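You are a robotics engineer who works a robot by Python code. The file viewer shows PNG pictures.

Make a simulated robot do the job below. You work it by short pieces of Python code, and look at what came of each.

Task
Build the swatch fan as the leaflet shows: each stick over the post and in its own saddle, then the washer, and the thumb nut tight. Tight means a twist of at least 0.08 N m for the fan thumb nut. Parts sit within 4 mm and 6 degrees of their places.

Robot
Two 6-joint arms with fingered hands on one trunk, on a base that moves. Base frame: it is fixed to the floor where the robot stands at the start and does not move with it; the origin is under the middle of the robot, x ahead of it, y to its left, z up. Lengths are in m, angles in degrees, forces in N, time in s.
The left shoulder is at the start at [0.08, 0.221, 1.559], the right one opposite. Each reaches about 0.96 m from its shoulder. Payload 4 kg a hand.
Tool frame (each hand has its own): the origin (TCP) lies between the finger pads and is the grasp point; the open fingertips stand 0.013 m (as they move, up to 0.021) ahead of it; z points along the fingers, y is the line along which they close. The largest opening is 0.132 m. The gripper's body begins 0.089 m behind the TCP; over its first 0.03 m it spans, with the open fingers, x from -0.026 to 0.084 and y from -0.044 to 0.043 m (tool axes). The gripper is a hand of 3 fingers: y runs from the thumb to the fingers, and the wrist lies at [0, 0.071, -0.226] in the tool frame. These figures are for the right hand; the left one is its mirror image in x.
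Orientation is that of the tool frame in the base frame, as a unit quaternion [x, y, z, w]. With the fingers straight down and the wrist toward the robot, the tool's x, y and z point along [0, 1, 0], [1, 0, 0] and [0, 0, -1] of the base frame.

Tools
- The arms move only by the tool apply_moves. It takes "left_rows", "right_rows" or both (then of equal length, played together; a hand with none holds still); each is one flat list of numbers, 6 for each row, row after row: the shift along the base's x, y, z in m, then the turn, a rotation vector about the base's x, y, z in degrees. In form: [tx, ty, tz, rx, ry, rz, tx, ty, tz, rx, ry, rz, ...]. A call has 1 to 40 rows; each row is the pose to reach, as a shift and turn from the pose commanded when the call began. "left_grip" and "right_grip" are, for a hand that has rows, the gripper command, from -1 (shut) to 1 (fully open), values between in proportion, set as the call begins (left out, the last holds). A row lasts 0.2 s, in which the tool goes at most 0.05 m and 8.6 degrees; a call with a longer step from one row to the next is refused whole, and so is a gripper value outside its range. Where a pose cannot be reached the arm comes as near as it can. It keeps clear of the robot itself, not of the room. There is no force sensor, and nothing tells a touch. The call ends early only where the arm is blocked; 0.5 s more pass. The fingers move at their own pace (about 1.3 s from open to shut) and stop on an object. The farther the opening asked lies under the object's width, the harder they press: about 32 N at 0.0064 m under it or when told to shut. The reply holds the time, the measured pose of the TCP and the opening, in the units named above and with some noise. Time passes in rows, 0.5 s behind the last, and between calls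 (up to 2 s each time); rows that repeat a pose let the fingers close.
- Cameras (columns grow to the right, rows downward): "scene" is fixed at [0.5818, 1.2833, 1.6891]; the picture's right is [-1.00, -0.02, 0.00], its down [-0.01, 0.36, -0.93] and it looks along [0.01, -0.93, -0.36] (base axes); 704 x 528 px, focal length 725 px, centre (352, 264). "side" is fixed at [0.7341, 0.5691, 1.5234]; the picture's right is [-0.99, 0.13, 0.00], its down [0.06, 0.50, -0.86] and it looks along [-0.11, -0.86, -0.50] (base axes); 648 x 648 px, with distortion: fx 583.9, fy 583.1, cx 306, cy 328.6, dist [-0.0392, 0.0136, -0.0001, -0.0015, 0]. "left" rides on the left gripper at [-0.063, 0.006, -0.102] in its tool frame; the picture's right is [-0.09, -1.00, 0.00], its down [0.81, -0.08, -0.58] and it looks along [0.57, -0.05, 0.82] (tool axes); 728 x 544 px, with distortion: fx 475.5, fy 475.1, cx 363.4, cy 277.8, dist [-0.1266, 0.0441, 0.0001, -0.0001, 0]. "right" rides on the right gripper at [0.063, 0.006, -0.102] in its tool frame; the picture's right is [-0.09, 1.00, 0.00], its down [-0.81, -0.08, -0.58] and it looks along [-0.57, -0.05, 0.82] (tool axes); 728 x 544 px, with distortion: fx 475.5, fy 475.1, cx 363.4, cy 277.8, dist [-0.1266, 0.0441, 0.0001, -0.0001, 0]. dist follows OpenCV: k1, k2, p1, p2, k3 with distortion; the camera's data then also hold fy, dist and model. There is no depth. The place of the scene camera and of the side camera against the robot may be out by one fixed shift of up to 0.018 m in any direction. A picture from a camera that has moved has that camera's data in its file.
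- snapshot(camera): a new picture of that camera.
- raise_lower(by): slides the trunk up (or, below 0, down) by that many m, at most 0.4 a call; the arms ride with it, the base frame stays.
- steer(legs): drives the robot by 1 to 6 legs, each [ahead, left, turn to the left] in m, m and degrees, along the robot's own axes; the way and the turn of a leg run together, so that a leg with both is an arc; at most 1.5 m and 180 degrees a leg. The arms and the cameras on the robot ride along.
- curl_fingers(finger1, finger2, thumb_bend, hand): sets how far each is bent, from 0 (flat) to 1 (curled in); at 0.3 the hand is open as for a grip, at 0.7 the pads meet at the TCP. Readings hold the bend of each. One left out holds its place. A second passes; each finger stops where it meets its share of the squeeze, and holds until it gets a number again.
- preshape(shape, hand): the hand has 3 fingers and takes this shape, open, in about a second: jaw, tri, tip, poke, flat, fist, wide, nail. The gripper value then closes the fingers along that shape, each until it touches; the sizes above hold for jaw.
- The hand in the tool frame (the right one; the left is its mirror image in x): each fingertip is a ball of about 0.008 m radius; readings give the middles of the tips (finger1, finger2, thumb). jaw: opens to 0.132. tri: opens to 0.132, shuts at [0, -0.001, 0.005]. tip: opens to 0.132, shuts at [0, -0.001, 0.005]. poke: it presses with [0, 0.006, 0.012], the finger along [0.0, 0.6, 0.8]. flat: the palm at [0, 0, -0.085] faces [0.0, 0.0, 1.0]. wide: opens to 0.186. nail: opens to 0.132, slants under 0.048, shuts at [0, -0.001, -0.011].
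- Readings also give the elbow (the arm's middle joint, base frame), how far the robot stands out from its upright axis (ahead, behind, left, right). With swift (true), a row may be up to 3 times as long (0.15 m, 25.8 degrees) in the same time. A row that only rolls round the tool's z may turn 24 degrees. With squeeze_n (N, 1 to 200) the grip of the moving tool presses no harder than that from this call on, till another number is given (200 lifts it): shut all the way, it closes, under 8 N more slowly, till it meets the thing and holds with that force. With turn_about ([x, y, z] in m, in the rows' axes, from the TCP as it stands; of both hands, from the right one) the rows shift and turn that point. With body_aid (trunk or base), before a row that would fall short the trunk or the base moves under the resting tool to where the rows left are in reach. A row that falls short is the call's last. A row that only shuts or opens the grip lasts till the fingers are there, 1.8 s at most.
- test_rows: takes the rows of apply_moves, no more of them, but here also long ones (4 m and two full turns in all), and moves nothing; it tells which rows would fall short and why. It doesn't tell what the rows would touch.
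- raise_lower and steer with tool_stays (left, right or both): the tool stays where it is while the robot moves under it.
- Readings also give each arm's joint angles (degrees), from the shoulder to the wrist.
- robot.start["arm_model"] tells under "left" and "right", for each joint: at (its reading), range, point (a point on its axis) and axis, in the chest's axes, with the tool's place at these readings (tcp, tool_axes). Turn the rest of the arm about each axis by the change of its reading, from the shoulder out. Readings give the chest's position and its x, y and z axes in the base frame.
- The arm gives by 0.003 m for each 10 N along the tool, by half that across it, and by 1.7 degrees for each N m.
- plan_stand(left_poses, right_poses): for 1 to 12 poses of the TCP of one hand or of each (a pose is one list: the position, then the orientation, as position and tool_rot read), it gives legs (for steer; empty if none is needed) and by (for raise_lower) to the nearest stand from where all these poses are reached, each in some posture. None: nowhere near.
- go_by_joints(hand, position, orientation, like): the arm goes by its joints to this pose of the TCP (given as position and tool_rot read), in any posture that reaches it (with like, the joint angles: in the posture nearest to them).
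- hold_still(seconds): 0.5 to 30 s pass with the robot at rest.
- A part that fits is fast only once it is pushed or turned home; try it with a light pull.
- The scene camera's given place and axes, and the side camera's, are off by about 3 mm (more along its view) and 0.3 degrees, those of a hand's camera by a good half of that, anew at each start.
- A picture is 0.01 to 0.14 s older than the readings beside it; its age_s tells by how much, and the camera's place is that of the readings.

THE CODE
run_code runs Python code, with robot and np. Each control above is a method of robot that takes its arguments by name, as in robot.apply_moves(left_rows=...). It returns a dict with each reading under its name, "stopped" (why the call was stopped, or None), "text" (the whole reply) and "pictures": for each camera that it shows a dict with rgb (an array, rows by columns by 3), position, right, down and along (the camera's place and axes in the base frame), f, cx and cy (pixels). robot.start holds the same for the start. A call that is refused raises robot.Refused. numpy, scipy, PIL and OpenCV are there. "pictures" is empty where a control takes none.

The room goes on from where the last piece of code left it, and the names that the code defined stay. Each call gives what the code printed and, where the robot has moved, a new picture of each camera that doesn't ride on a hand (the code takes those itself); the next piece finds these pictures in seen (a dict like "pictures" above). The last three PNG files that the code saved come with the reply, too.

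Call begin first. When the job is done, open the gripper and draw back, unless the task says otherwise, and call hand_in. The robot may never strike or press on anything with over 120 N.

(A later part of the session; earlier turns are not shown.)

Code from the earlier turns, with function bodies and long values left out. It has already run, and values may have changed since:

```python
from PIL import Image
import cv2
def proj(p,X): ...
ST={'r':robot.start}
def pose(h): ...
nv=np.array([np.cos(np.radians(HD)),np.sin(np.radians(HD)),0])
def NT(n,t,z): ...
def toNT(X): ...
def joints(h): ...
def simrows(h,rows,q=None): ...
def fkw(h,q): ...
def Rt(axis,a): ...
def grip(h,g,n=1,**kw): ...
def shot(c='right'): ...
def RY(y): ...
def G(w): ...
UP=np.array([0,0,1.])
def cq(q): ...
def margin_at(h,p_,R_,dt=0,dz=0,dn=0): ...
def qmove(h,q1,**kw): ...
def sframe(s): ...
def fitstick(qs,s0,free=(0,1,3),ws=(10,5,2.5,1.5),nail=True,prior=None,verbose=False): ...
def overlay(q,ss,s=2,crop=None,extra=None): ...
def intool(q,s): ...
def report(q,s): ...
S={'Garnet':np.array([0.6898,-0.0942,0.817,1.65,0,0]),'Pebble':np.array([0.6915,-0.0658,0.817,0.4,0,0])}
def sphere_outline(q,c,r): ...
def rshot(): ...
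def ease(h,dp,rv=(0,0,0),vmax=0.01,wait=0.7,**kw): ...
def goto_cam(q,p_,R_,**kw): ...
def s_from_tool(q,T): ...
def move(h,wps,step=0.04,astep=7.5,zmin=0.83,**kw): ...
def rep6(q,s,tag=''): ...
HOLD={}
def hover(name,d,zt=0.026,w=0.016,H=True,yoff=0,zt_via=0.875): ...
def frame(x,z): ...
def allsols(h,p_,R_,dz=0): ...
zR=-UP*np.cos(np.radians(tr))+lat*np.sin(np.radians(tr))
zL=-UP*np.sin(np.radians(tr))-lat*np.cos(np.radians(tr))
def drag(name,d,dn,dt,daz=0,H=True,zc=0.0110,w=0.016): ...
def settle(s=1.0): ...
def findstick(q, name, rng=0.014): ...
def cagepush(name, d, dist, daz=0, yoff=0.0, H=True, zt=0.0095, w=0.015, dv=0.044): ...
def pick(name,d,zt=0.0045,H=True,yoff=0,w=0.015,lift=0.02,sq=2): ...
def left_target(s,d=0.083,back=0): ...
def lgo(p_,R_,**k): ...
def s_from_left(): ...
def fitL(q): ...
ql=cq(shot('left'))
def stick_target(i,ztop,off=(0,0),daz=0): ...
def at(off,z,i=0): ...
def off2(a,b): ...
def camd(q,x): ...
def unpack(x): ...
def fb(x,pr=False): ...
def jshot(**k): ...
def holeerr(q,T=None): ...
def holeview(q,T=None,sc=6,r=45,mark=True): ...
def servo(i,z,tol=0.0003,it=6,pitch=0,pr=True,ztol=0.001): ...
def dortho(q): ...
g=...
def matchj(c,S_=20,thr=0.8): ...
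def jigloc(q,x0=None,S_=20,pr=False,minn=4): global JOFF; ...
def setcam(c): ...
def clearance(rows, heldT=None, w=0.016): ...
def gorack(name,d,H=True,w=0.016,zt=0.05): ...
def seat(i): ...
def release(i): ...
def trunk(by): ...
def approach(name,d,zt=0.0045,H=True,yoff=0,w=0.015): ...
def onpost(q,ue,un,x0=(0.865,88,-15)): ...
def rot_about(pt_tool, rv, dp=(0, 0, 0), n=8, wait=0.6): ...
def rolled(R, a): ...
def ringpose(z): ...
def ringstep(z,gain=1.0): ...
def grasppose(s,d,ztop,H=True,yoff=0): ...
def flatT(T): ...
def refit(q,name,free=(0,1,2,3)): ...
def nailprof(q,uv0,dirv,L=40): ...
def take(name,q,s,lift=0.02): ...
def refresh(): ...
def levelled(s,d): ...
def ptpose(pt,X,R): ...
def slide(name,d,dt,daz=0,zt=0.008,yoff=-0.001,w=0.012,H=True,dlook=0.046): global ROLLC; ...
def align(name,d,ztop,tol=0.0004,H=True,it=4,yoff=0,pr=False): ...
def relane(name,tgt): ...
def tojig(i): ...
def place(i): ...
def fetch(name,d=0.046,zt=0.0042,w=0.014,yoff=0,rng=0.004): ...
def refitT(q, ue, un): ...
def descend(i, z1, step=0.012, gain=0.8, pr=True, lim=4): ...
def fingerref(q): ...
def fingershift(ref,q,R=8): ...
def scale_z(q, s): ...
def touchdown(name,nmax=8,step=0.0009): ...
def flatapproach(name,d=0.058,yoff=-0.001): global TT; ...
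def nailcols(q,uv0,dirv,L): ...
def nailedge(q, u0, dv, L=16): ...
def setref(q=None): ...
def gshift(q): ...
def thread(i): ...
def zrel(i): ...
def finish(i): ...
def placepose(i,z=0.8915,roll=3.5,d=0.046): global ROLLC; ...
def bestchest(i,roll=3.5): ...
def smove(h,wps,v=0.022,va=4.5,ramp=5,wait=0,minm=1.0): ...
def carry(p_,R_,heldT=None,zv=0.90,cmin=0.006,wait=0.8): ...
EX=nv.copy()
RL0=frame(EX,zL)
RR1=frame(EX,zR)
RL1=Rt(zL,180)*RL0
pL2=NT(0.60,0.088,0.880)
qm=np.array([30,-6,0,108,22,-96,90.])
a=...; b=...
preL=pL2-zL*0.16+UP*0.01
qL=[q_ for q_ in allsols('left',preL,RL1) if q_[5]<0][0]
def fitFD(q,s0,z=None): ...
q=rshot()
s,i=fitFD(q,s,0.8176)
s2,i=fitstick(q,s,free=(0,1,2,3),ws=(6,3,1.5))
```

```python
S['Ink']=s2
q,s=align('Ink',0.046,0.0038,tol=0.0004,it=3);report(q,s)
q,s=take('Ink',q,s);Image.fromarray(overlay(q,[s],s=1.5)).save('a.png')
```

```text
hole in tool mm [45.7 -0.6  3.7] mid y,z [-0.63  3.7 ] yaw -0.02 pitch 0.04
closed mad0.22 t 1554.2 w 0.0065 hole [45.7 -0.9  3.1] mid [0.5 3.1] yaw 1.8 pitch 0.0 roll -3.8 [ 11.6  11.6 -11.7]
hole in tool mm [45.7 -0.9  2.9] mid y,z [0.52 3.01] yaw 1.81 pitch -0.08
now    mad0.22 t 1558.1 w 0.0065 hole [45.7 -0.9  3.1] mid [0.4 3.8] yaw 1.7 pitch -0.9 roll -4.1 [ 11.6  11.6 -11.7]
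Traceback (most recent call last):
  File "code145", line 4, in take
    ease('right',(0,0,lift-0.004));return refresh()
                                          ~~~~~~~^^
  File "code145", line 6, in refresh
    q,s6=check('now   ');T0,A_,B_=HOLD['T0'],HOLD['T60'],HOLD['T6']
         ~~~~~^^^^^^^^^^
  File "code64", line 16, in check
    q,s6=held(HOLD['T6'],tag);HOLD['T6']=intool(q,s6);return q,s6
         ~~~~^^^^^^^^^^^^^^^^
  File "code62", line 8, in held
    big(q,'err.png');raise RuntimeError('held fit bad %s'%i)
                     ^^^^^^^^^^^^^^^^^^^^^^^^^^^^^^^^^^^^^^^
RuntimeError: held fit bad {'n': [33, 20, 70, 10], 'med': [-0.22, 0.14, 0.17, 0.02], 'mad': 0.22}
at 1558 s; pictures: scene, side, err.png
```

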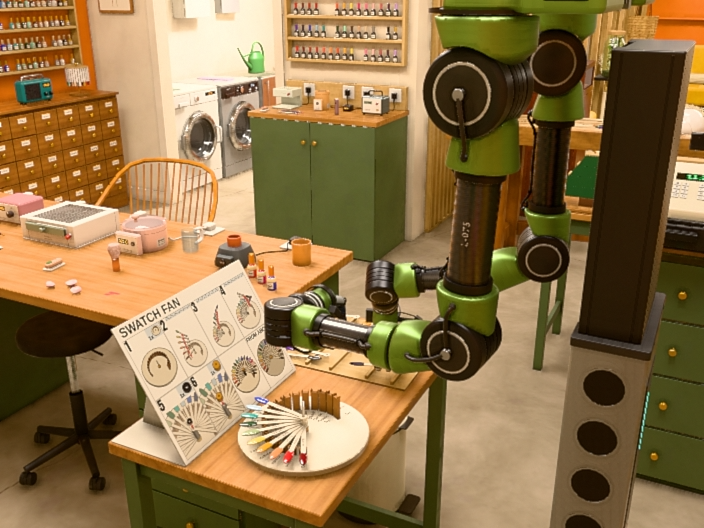

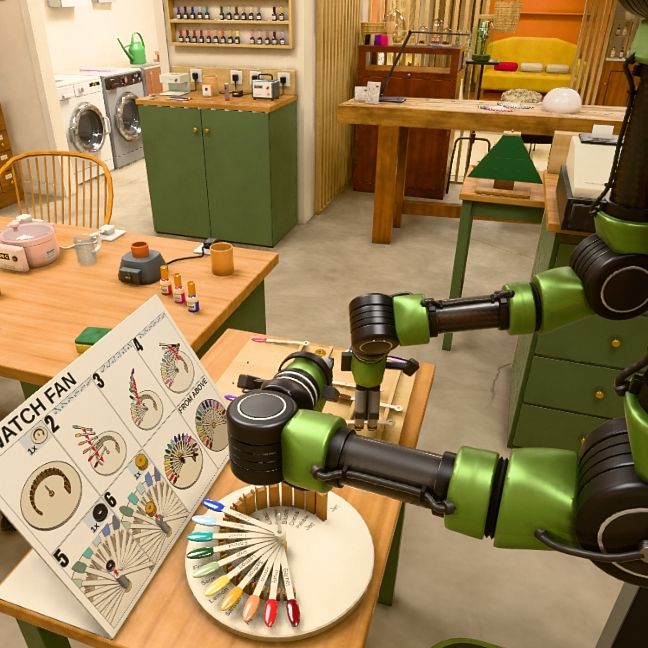

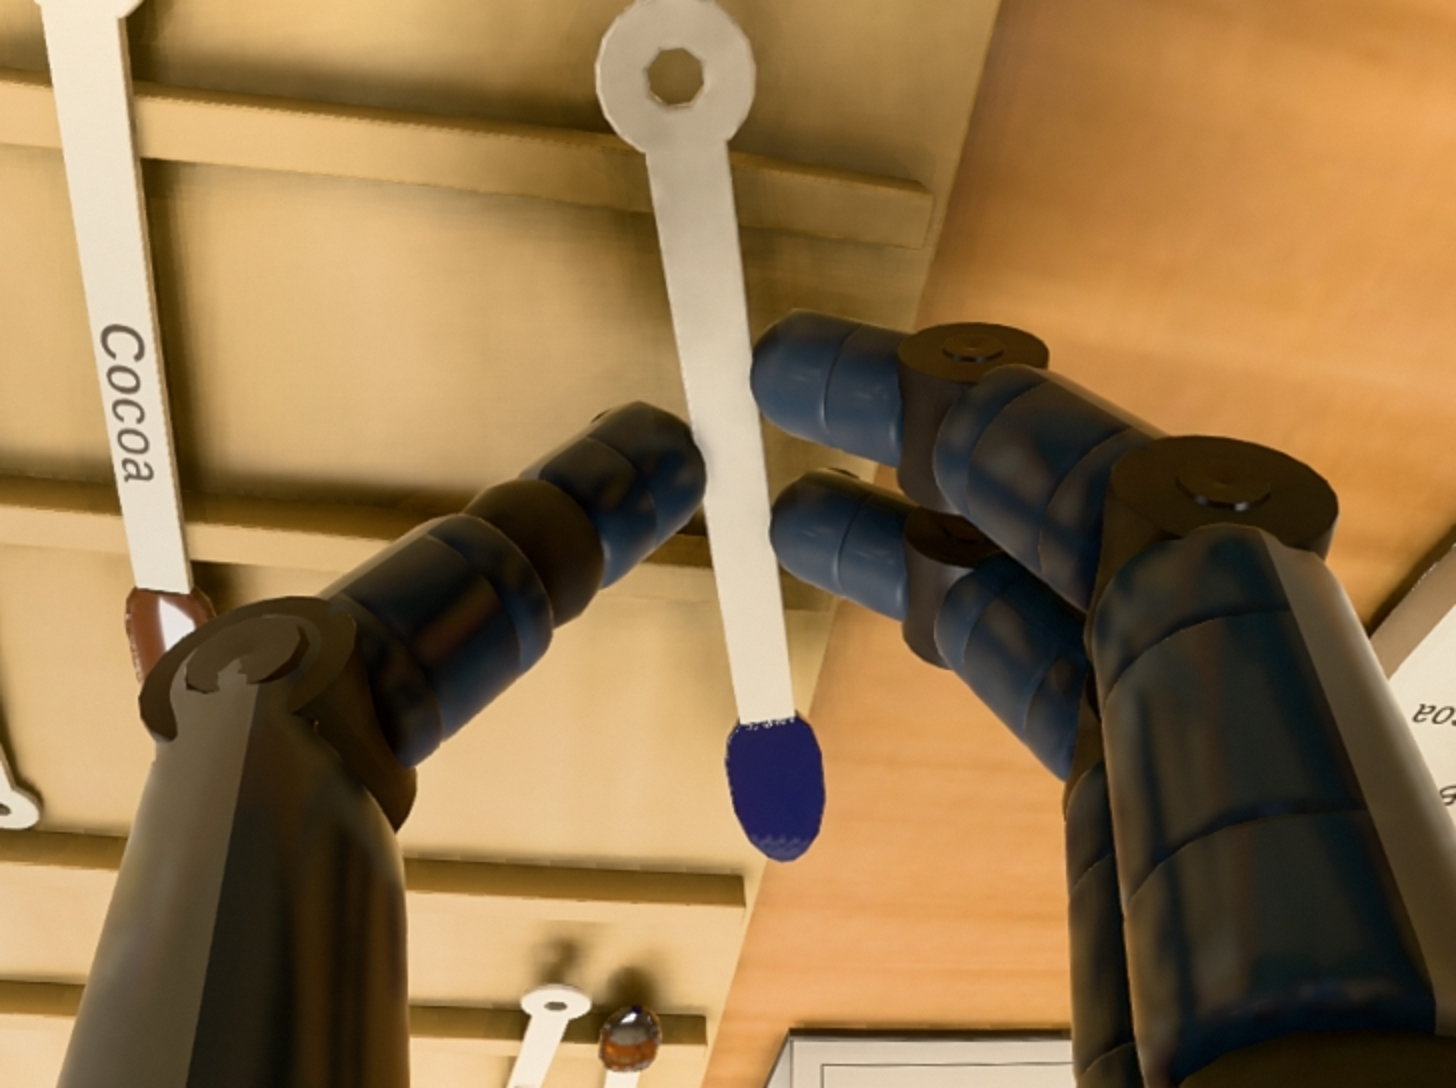

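```python
q=rshot();s,i=fitstick(q,s_from_tool(q,HOLD['T']),free=(0,1,2,3),ws=(4,2,1.5));report(q,s);HOLD['T']=intool(q,s);setref(q)
p1=NT(0.64,-0.01,0.885);R1=Rt(nv,-20)*rolled(RY(-90),3.5);print(toNT(R1.as_matrix()[:,2]),toNT(R1.as_matrix()[:,0]),margin_at('right',p1,R1)[0])
R1=Rt(nv,20)*rolled(RY(-90),3.5);print(toNT(R1.as_matrix()[:,2]),margin_at('right',p1,R1)[0])
pR=pL2+EX*0.037-zR*0.005;RH=rolled(RR1,3.5);print(toNT(pR),toNT(RH.as_matrix()[:,2]),margin_at('right',pR,RH))
```

```text
hole in tool mm [45.6 -1.   4.5] mid y,z [0.39 4.57] yaw 1.77 pitch -0.08
[ 0.     -0.3987 -0.9171] [1. 0. 0.] 27.70648829894401
[-0.      0.284  -0.9588] 14.214634667951685
[0.637  0.0845 0.8835] [ 0.      0.6626 -0.749 ] (np.float64(13.47538333432216), array([  16.8276,   10.8233,    0.    ,   54.2638,   74.964 , -101.5246,   62.3874]))
at 1558 s; pictures: none, as the robot has not moved
```

```python
R1=rolled(RY(-90),3.5)
carry(p1,R1,heldT=HOLD['T'],zv=0.875,wait=0.3);q=rshot();g=gshift(q);print(g);assert np.abs(g[:2]).max()<4
smove('right',[(pR,RH)],wait=0.8);q=rshot();print(gshift(q))
s=s_from_tool(q,HOLD['T']);print(s);ql=cq(shot('left'))
Image.fromarray(np.hstack([overlay(q,[s],s=1.0),overlay(ql,[s],s=1.0)])).save('a.png')
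```

```text
carry z 0.875 turn -195 tilt 20 clear (0.0294, 19) margin 6.0
Traceback (most recent call last):
  File "code210", line 2, in <module>
    carry(p1,R1,heldT=HOLD['T'],zv=0.875,wait=0.3);q=rshot();g=gshift(q);print(g);assert np.abs(g[:2]).max()<4
    ~~~~~^^^^^^^^^^^^^^^^^^^^^^^^^^^^^^^^^^^^^^^^^
  File "code204", line 38, in carry
    if np.abs(g[:2]).max()>2.5: big(q,'err.png',1.5);raise RuntimeError('moved in grip on the way up %s'%g)
                                                     ^^^^^^^^^^^^^^^^^^^^^^^^^^^^^^^^^^^^^^^^^^^^^^^^^^^^^^
RuntimeError: moved in grip on the way up [1.2017 3.5    1.    ]
at 1560 s; pictures: scene, side, err.png
```

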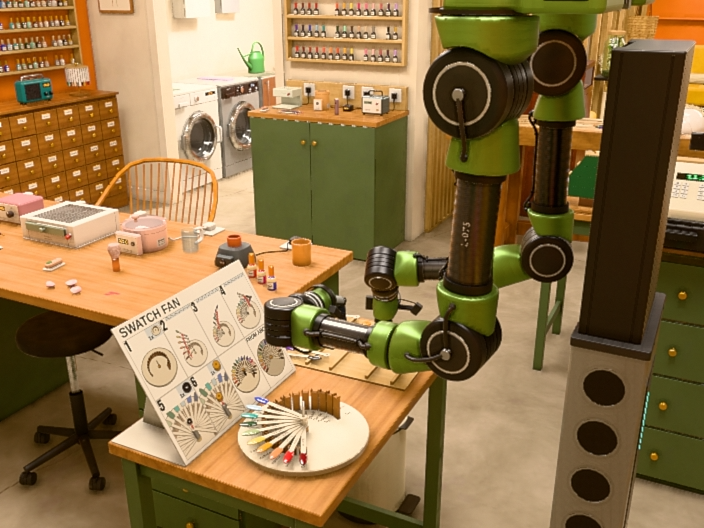

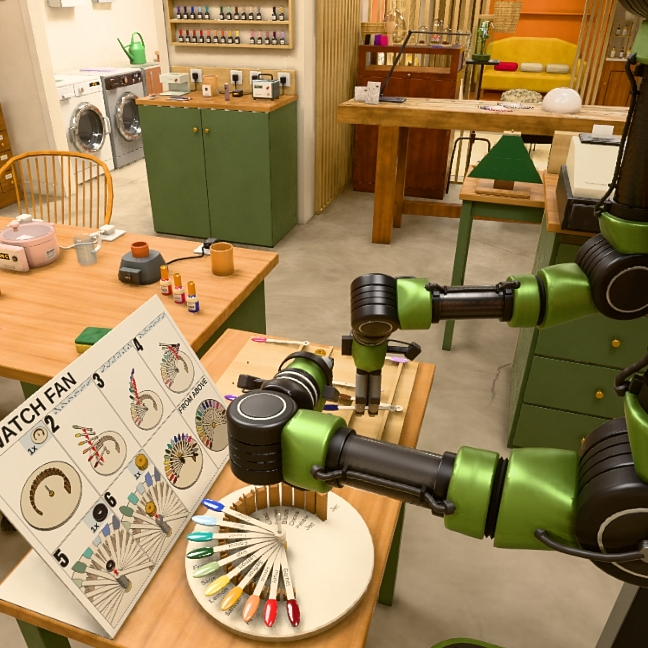

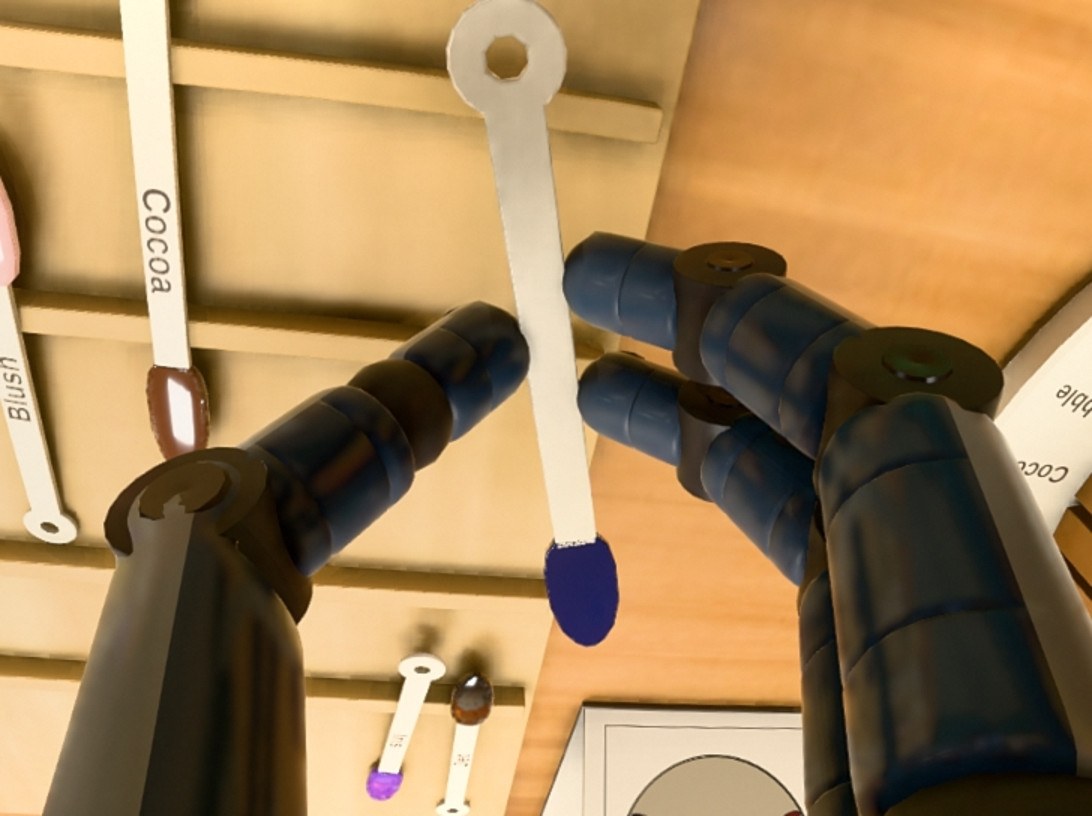

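```python
HOLD.pop('np')
def tipeye(q):
    s=s_from_tool(q,HOLD['T']);s1,i=fitstick(q,s,free=(0,1,3),ws=(6,3),nail=False)
    im=q['rgb'].astype(int);m=((im[...,2]-im[...,0])>35)&(im[...,1]<70);m[:340]=0;m[:,:350]=0;m[:,430:]=0;m[460:]=0;ys,xs=np.nonzero(m)
    return proj(q,sframe(s1)[0])[0].round(1),(round(xs.mean(),1),round(np.percentile(ys,99),1)) if len(xs)>50 else None
print(tipeye(rshot()))
carry(p1,R1,heldT=HOLD['T'],zv=0.875,wait=0.3);q=rshot();a,b=tipeye(q);print(a,b);assert b is not None and abs(b[1]-429)<8
smove('right',[(pR,RH)],wait=0.8);q=rshot();print(tipeye(q))
s=s_from_tool(q,HOLD['T']);print(s);ql=cq(shot('left'))
Image.fromarray(np.hstack([overlay(q,[s],s=1.0),overlay(ql,[s],s=1.0)])).save('a.png')
```

```text
(array([337. ,  38.4]), (np.float64(388.5), np.float64(426.0)))
carry z 0.875 turn -195 tilt 20 clear (0.0294, 19) margin 6.0
[337.7  37.3] (np.float64(388.0), np.float64(421.0))
Traceback (most recent call last):
  File "code211", line 7, in <module>
    carry(p1,R1,heldT=HOLD['T'],zv=0.875,wait=0.3);q=rshot();a,b=tipeye(q);print(a,b);assert b is not None and abs(b[1]-429)<8
                                                                                             ^^^^^^^^^^^^^^^^^^^^^^^^^^^^^^^^^
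AssertionError
at 1573 s; pictures: scene, side
```

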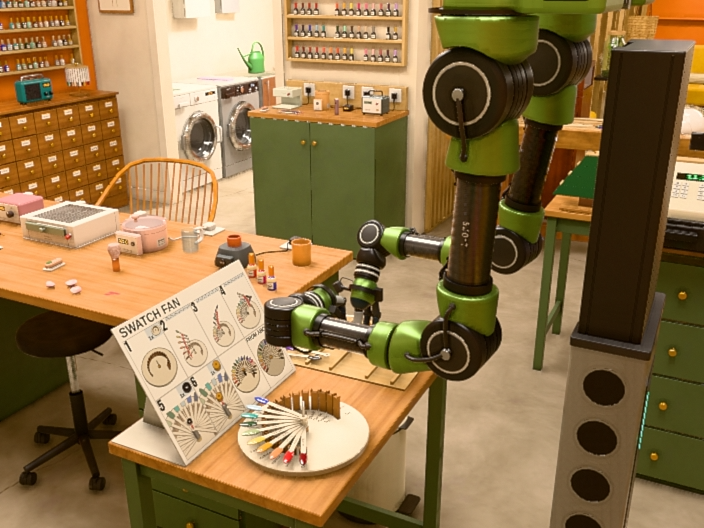

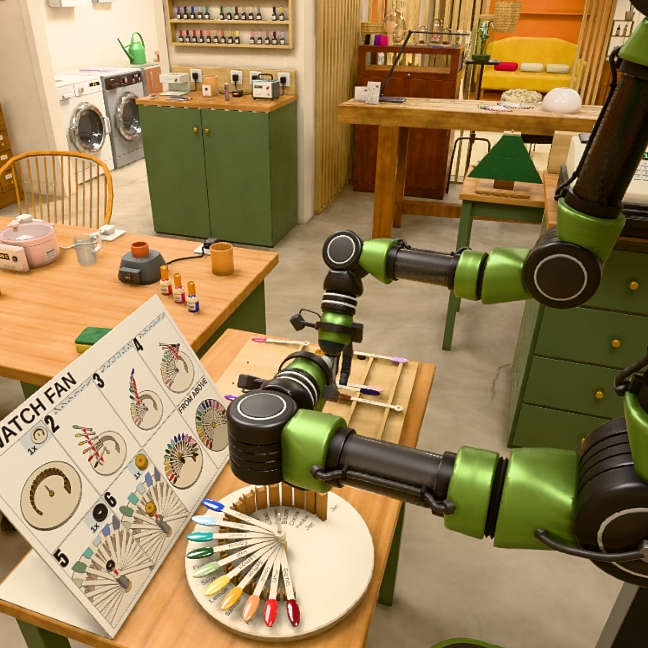

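```python
q=rshot();print(tipeye(q),np.array(ST['r']['right_fingertips'])*1000)
s,i=fitstick(q,s_from_tool(q,HOLD['T']),free=(0,1,2,3,4,5),ws=(6,3,1.5));rep6(q,s,'6dof');print(i)
ql=cq(shot('left'))
Image.fromarray(np.hstack([overlay(q,[s],s=1.0),overlay(ql,[s],s=1.0)])).save('a.png')
```

```text
(array([337.7,  37.3]), (np.float64(387.9), np.float64(419.9))) [[ 11.7  11.6   4.2]
 [-12.1  11.6   5.3]
 [  0.3 -11.7   4.5]]
6dof t 1573.3 w 0.0065 hole [45.7 -0.6  3.2] mid [0.6 3.5] yaw 1.6 pitch -0.5 roll -14.2 [ 11.6  11.6 -11.7]
{'n': [20, 25, 71, 9], 'med': [-0.06, 0.42, 0.14, 0.0], 'mad': 0.29}
at 1573 s; pictures: a.png
```

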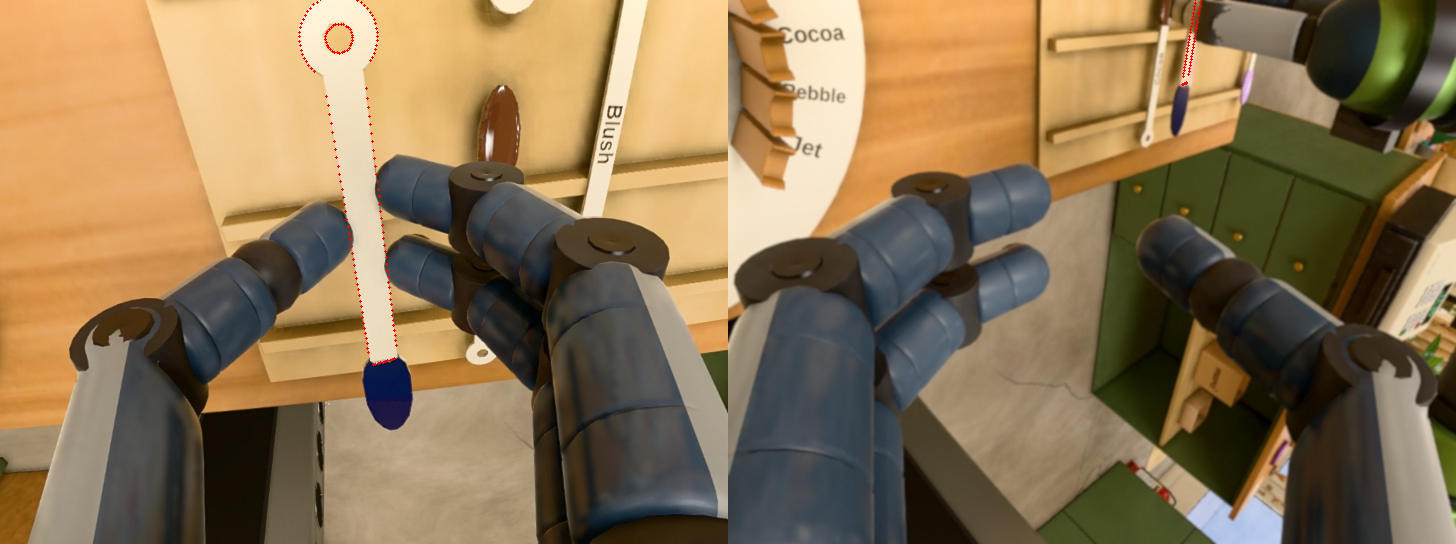

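```python
smove('right',[(pR,RH)],wait=0.8);q=rshot();print(tipeye(q))
s,i=fitstick(q,s_from_tool(q,HOLD['T']),free=(0,1,2,3,4,5),ws=(6,3,1.5));rep6(q,s,'6dof');print(i)
s=s_from_tool(q,HOLD['T']);print(s)
def left_target(s,d=0.083,back=0,sg=1):
    o,e1,e2,e3=sframe(s);c_=o+e1*d-e3*0.0012
    y=e3*np.sign(e3@UP);R=frame(e1,np.cross(e1,y))
    if R.as_matrix()[:,2]@zL<0: R=frame(e1,-np.cross(e1,y))
    return c_-R.apply([0,0,0.0045+back]),R
p_,R_=left_target(s,back=0.03);print(toNT(p_),np.degrees((R_*RL1.inv()).as_rotvec()))
assert (R_*RL1.inv()).magnitude()<0.2
smove('left',[(p_,R_)],wait=0.8);q=rshot();ql=cq(shot('left'))
Image.fromarray(np.hstack([overlay(q,[s],s=1.0),overlay(ql,[s],s=1.0)])).save('a.png')
```

```text
(array([336.4,  38. ]), (np.float64(387.8), np.float64(422.0)))
6dof t 1577.3 w 0.007 hole [45.7 -1.2  3.8] mid [0.4 4.4] yaw 1.9 pitch -0.7 roll -2.9 [ 11.6  11.6 -11.7]
{'n': [33, 32, 69, 10], 'med': [-0.07, 0.45, 0.3, -0.07], 'mad': 0.3}
[   0.6824    0.0887    0.8792 -178.5192   -1.0839  -44.8518]
[0.5983 0.1119 0.9011] [-0.5966 -0.9171  1.4793]
at 1581 s; pictures: scene, side, a.png
```

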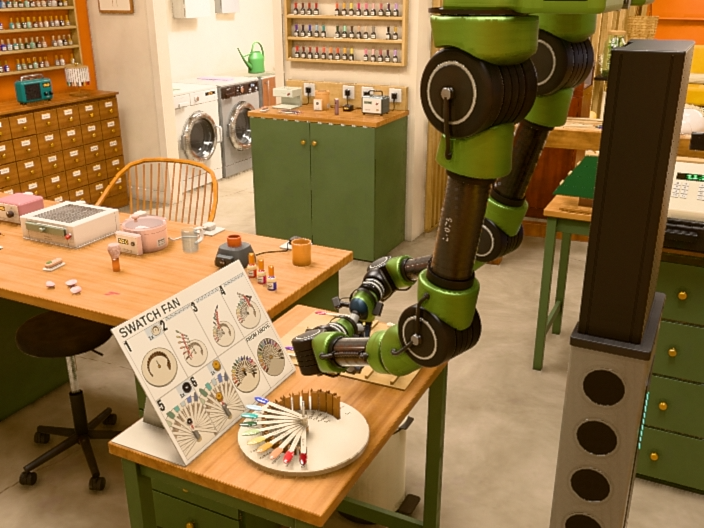

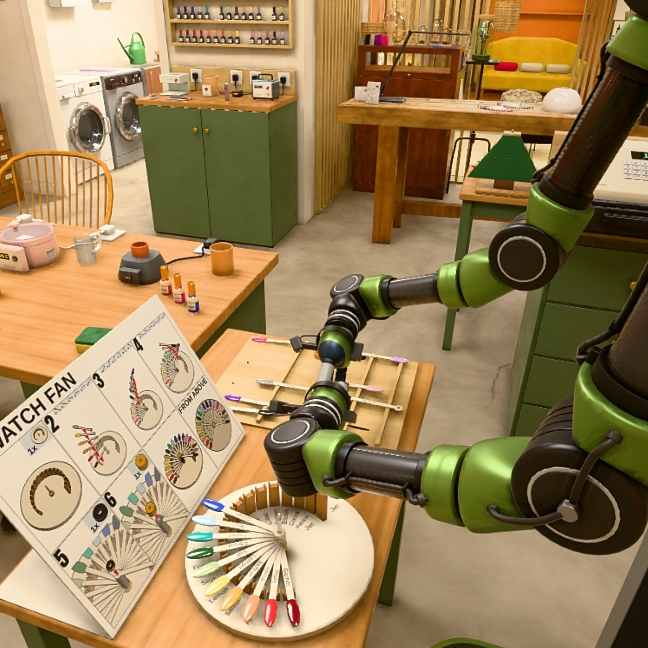

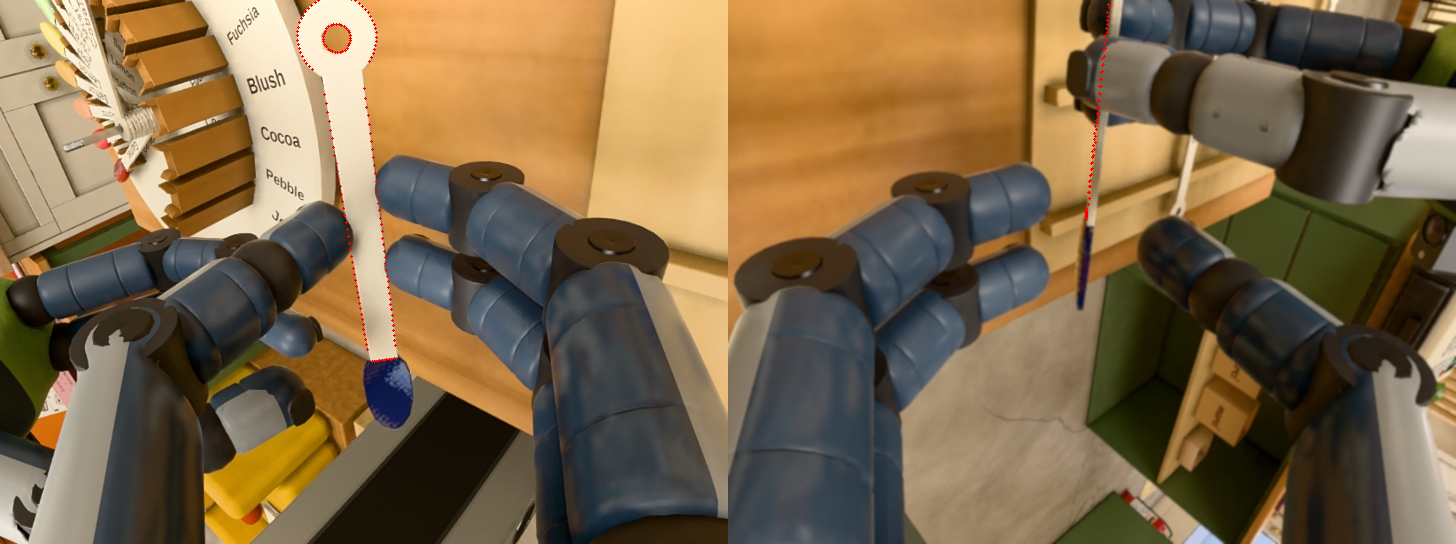

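```python
def left_target(s,Rref,d=0.083,back=0):
    o,e1,e2,e3=sframe(s);c_=o+e1*d-e3*0.0012
    x=e1*np.sign(e1@Rref.as_matrix()[:,0]);z=e2*np.sign(e2@zL);R=frame(x,z)
    return c_-R.apply([0,0,0.0045+back]),R
pb,Rb=left_target(s,RL1,back=0.07);smove('left',[(pb,Rb)])
wps=[(pb,Rt(zL,a)*Rb) for a in range(10,181,10)];w,qs=simrows('left',wps);print(w,qs[-1])
assert w>5
smove('left',wps,va=8)
p_,R_=left_target(s,RL0,back=0.02);smove('left',[(p_,R_)],wait=0.8);q=rshot();ql=cq(shot('left'));print(tipeye(q))
s=s_from_tool(q,HOLD['T'])
Image.fromarray(np.hstack([overlay(q,[s],s=1.0),overlay(ql,[s],s=1.0)])).save('a.png')
```

```text
4.662431149056985 [-28.4812   2.8819   0.      87.9656   4.978  -89.9683 -62.4046]
Traceback (most recent call last):
  File "code214", line 7, in <module>
    assert w>5
           ^^^
AssertionError
at 1582 s; pictures: scene, side
```

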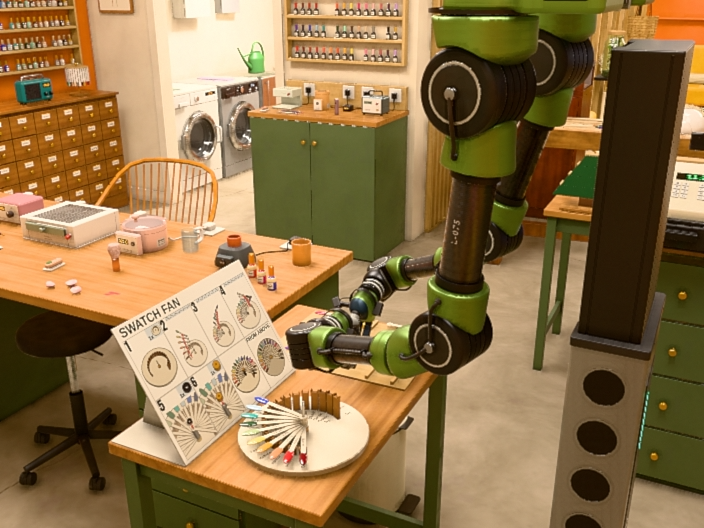

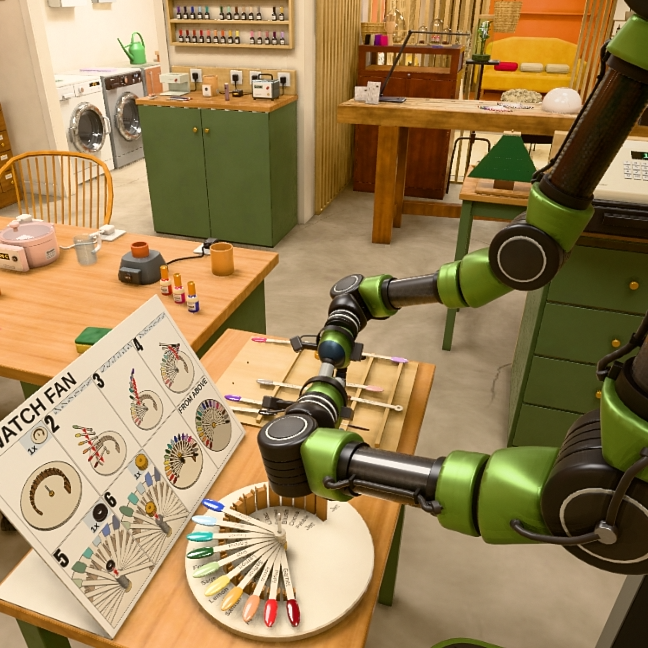

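```python
smove('left',wps,va=7)
p_,R_=left_target(s,RL0,back=0.02);smove('left',[(p_,R_)],wait=0.8);q=rshot();ql=cq(shot('left'));print(tipeye(q))
s=s_from_tool(q,HOLD['T'])
Image.fromarray(np.hstack([overlay(q,[s],s=1.0),overlay(ql,[s],s=1.0)])).save('a.png')
```

```text
(array([336.4,  38. ]), (np.float64(388.6), np.float64(422.0)))
at 1592 s; pictures: scene, side, a.png
```

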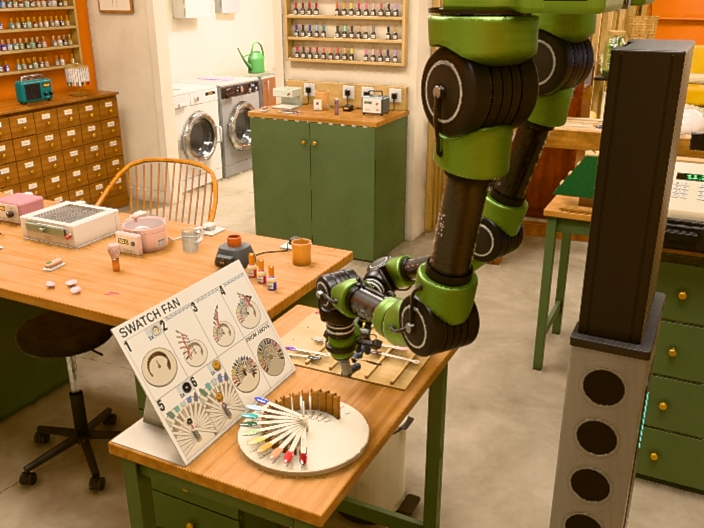

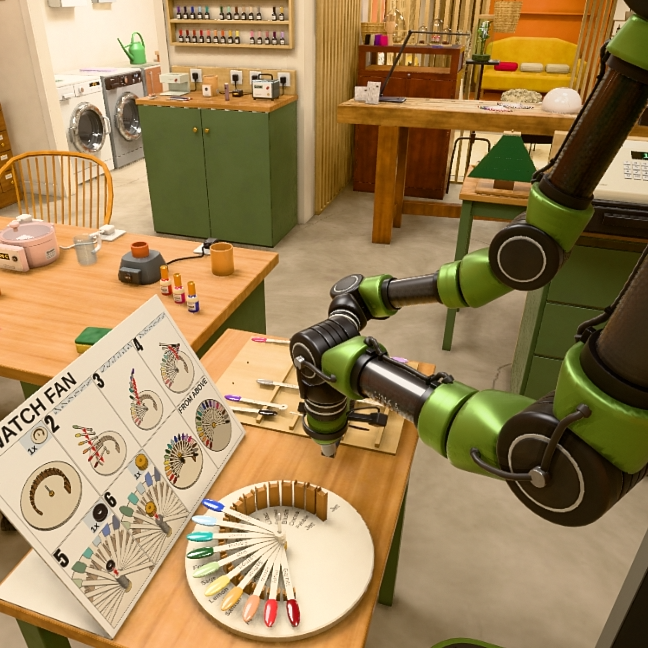

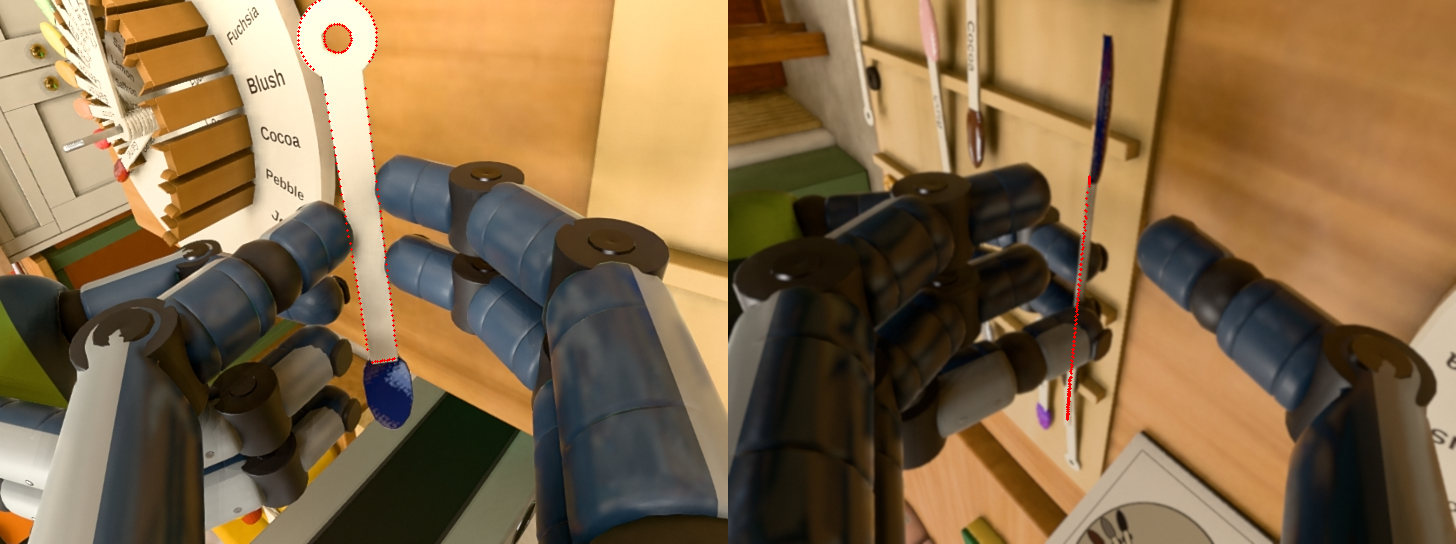

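```python
grip('left',G(0.015),n=3)
lgo(*left_target(s,RL0,back=0.0));q=rshot();s=s_from_tool(q,HOLD['T']);ql=cq(shot('left'));print(tipeye(q))
pl_,Rl_=pose('left');tipsw=pl_+Rl_.apply(np.array(ST['r']['left_fingertips']))
o,e1,e2,e3=sframe(s);print('left tips in stick frame',((tipsw-o)@np.array([e1,e2,e3]).T*1000).round(1))
A=overlay(q,[s],s=2,extra=np.vstack([sphere_outline(q,c_,0.008) for c_ in tipsw]),crop=(200,150,500,470));B=overlay(ql,[s],s=2,crop=(220,100,520,420))
Image.fromarray(np.hstack([A,B])).save('a.png')
```

```text
(array([336.6,  37.9]), None)
left tips in stick frame [[ 97.5   0.5  12.9]
 [ 71.9   0.2  14. ]
 [ 84.1  -0.8 -19. ]]
at 1595 s; pictures: scene, side, a.png
```

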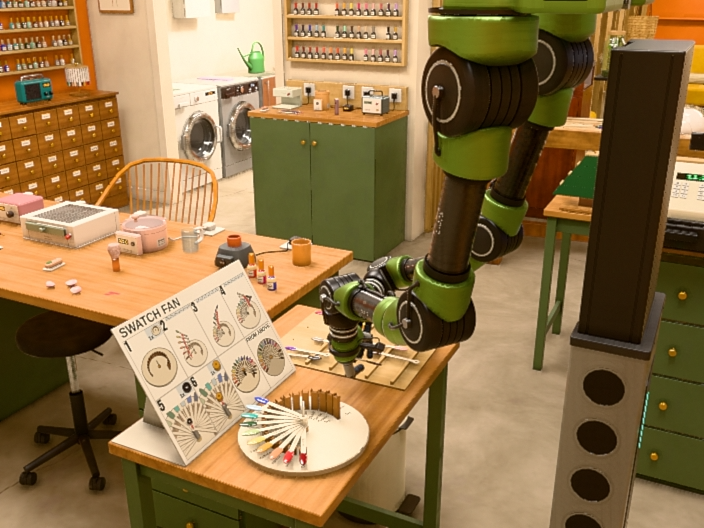

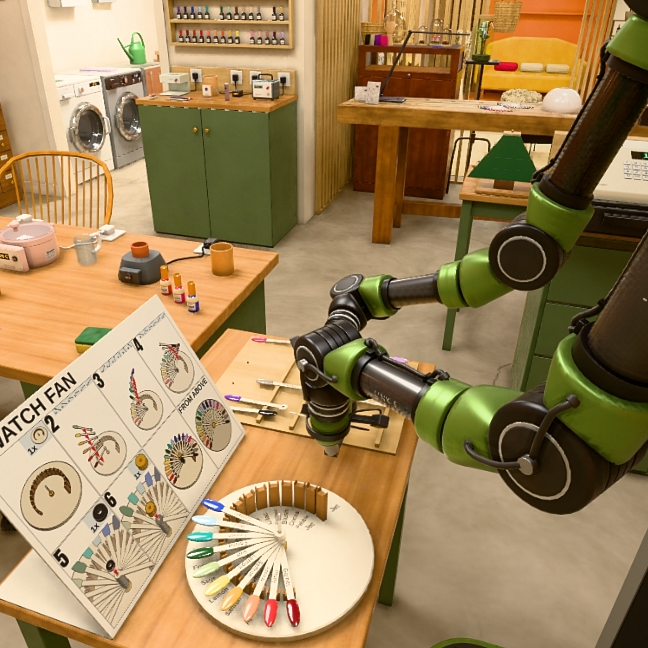

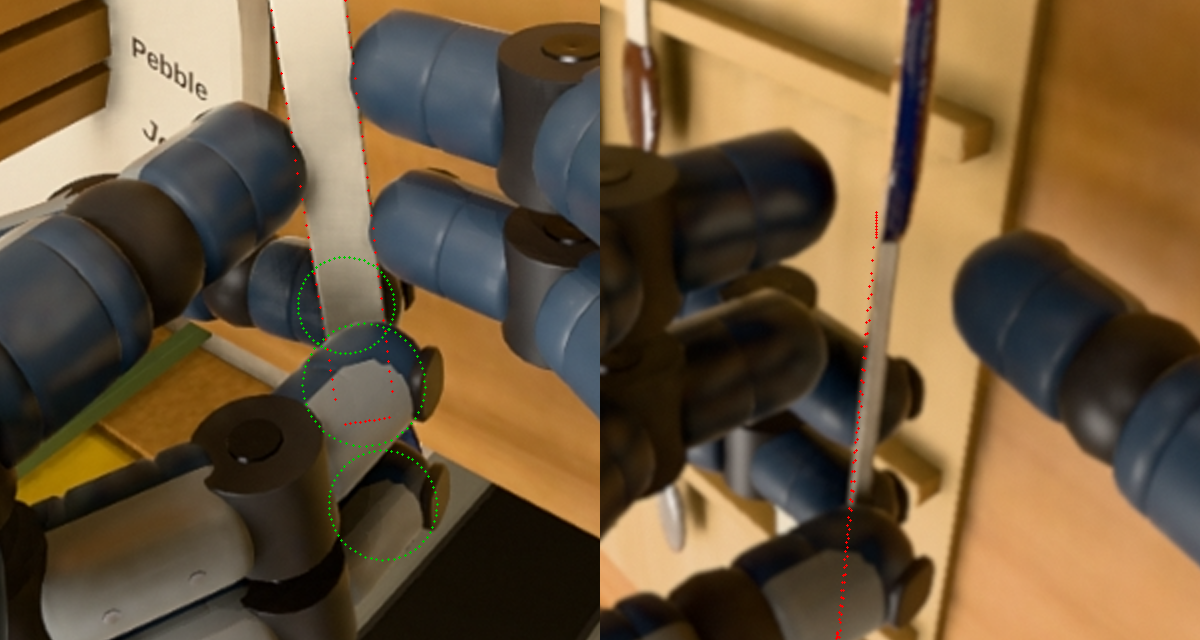

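```python
Rl_=pose('left')[1];ease('left',Rl_.apply([0.0012,0.0013,0.0003]))
grip('left',G(0.007),n=3,squeeze_n=3);settle(0.7);ql0=cq(shot('left'))
grip('left',-1,squeeze_n=3);settle(1.0);print(ST['r']['left_gripper_width'],ST['r']['left_fingertips'],ST['r']['right_fingertips'])
ql=cq(shot('left'));q=rshot()
cr=lambda im,b:cv2.resize(im[b[1]:b[3],b[0]:b[2]],None,fx=2,fy=2,interpolation=cv2.INTER_CUBIC)
Image.fromarray(np.hstack([cr(ql0['rgb'],(250,0,480,450)),cr(ql['rgb'],(250,0,480,450)),cr(q['rgb'],(250,0,480,450))])).save('a.png')
```

```text
0.0 [[-0.0121, 0.0072, 0.0064], [0.0119, 0.0078, 0.0055], [0.0001, -0.0088, 0.0037]] [[0.0117, 0.0116, 0.0042], [-0.0121, 0.0116, 0.0053], [0.0003, -0.0117, 0.0045]]
at 1601 s; pictures: scene, side, a.png
```

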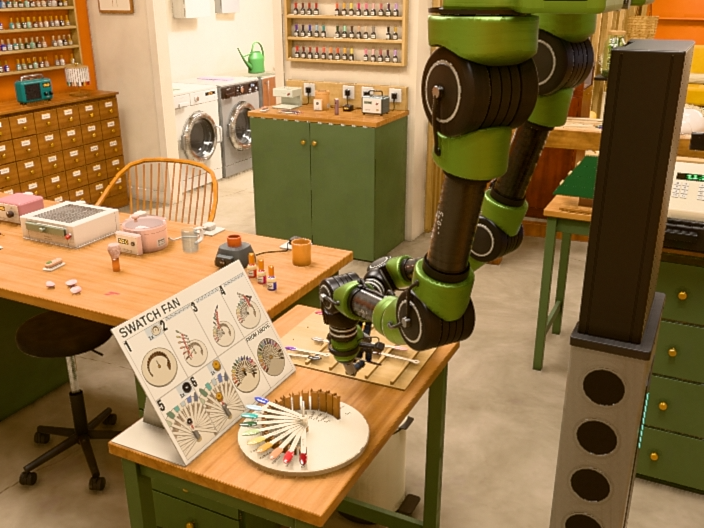

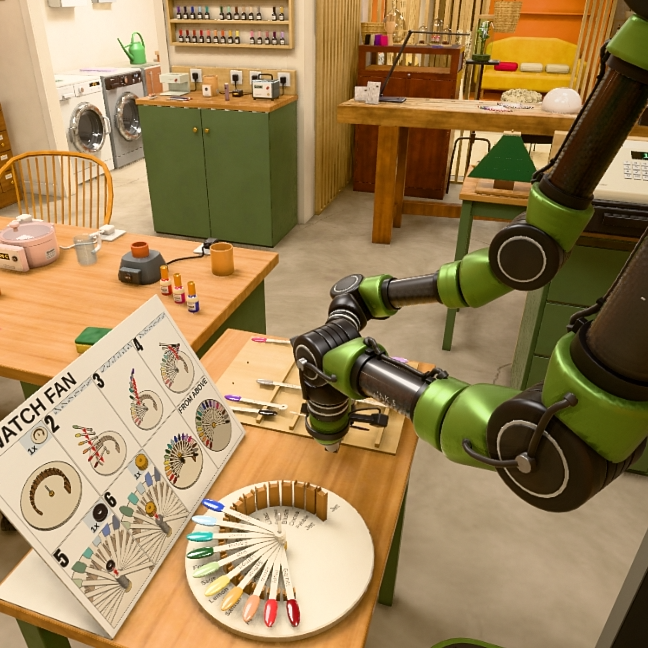

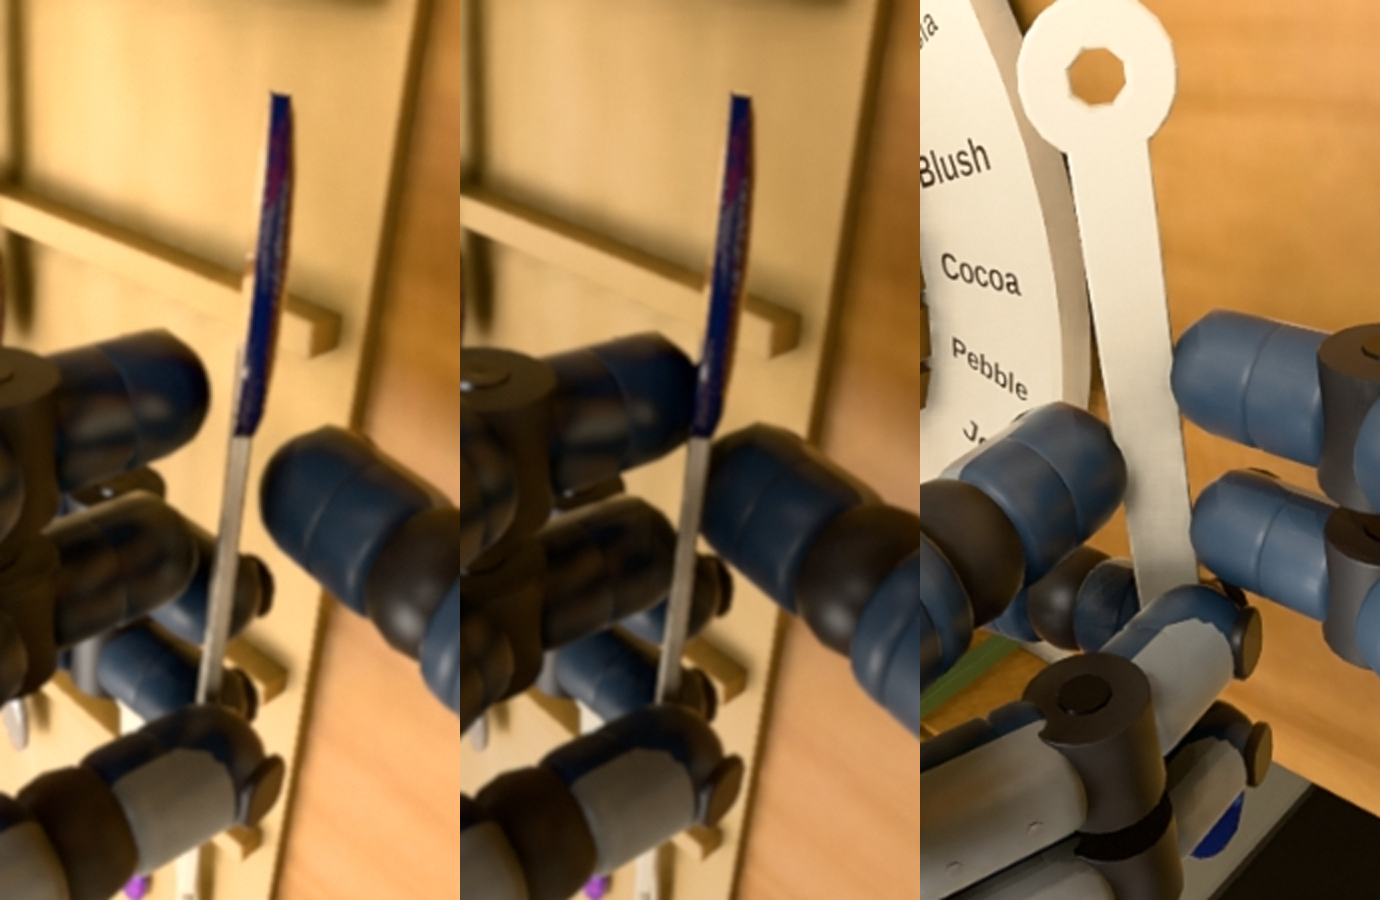

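```python
q=rshot();sH=s_from_tool(q,HOLD['T']);pl_,Rl_=pose('left');o,e1,e2,e3=sframe(sH)
TL=(Rl_.inv().apply(o-pl_),Rl_.inv().apply(e1),Rl_.inv().apply(e3));print(TL);QL0=cq(shot('left'))
grip('right',G(0.016),n=3);settle(0.7);q1=rshot()
ease('right',-pose('right')[1].apply([0,0,0.035]));q2=rshot();ql=cq(shot('left'));HOLD.clear()
s1,i=fitstick(q1,sH,free=(0,1,2),ws=(8,4,2),nail=False);print(s1-sH,i)
Image.fromarray(np.hstack([overlay(q2,[sH],s=1.0),ql['rgb']])).save('a.png')
```

```text
(array([ 0.0837, -0.0008,  0.0036]), array([-1.    ,  0.0019,  0.0017]), array([ 0.0019,  1.    , -0.0036]))
[ 0.0001 -0.0021  0.0018  0.      0.      0.    ] {'n': [33, 32, 51, 0], 'med': [-0.13, 0.1, 0.45, None], 'mad': 0.36}
at 1606 s; pictures: scene, side, a.png
```

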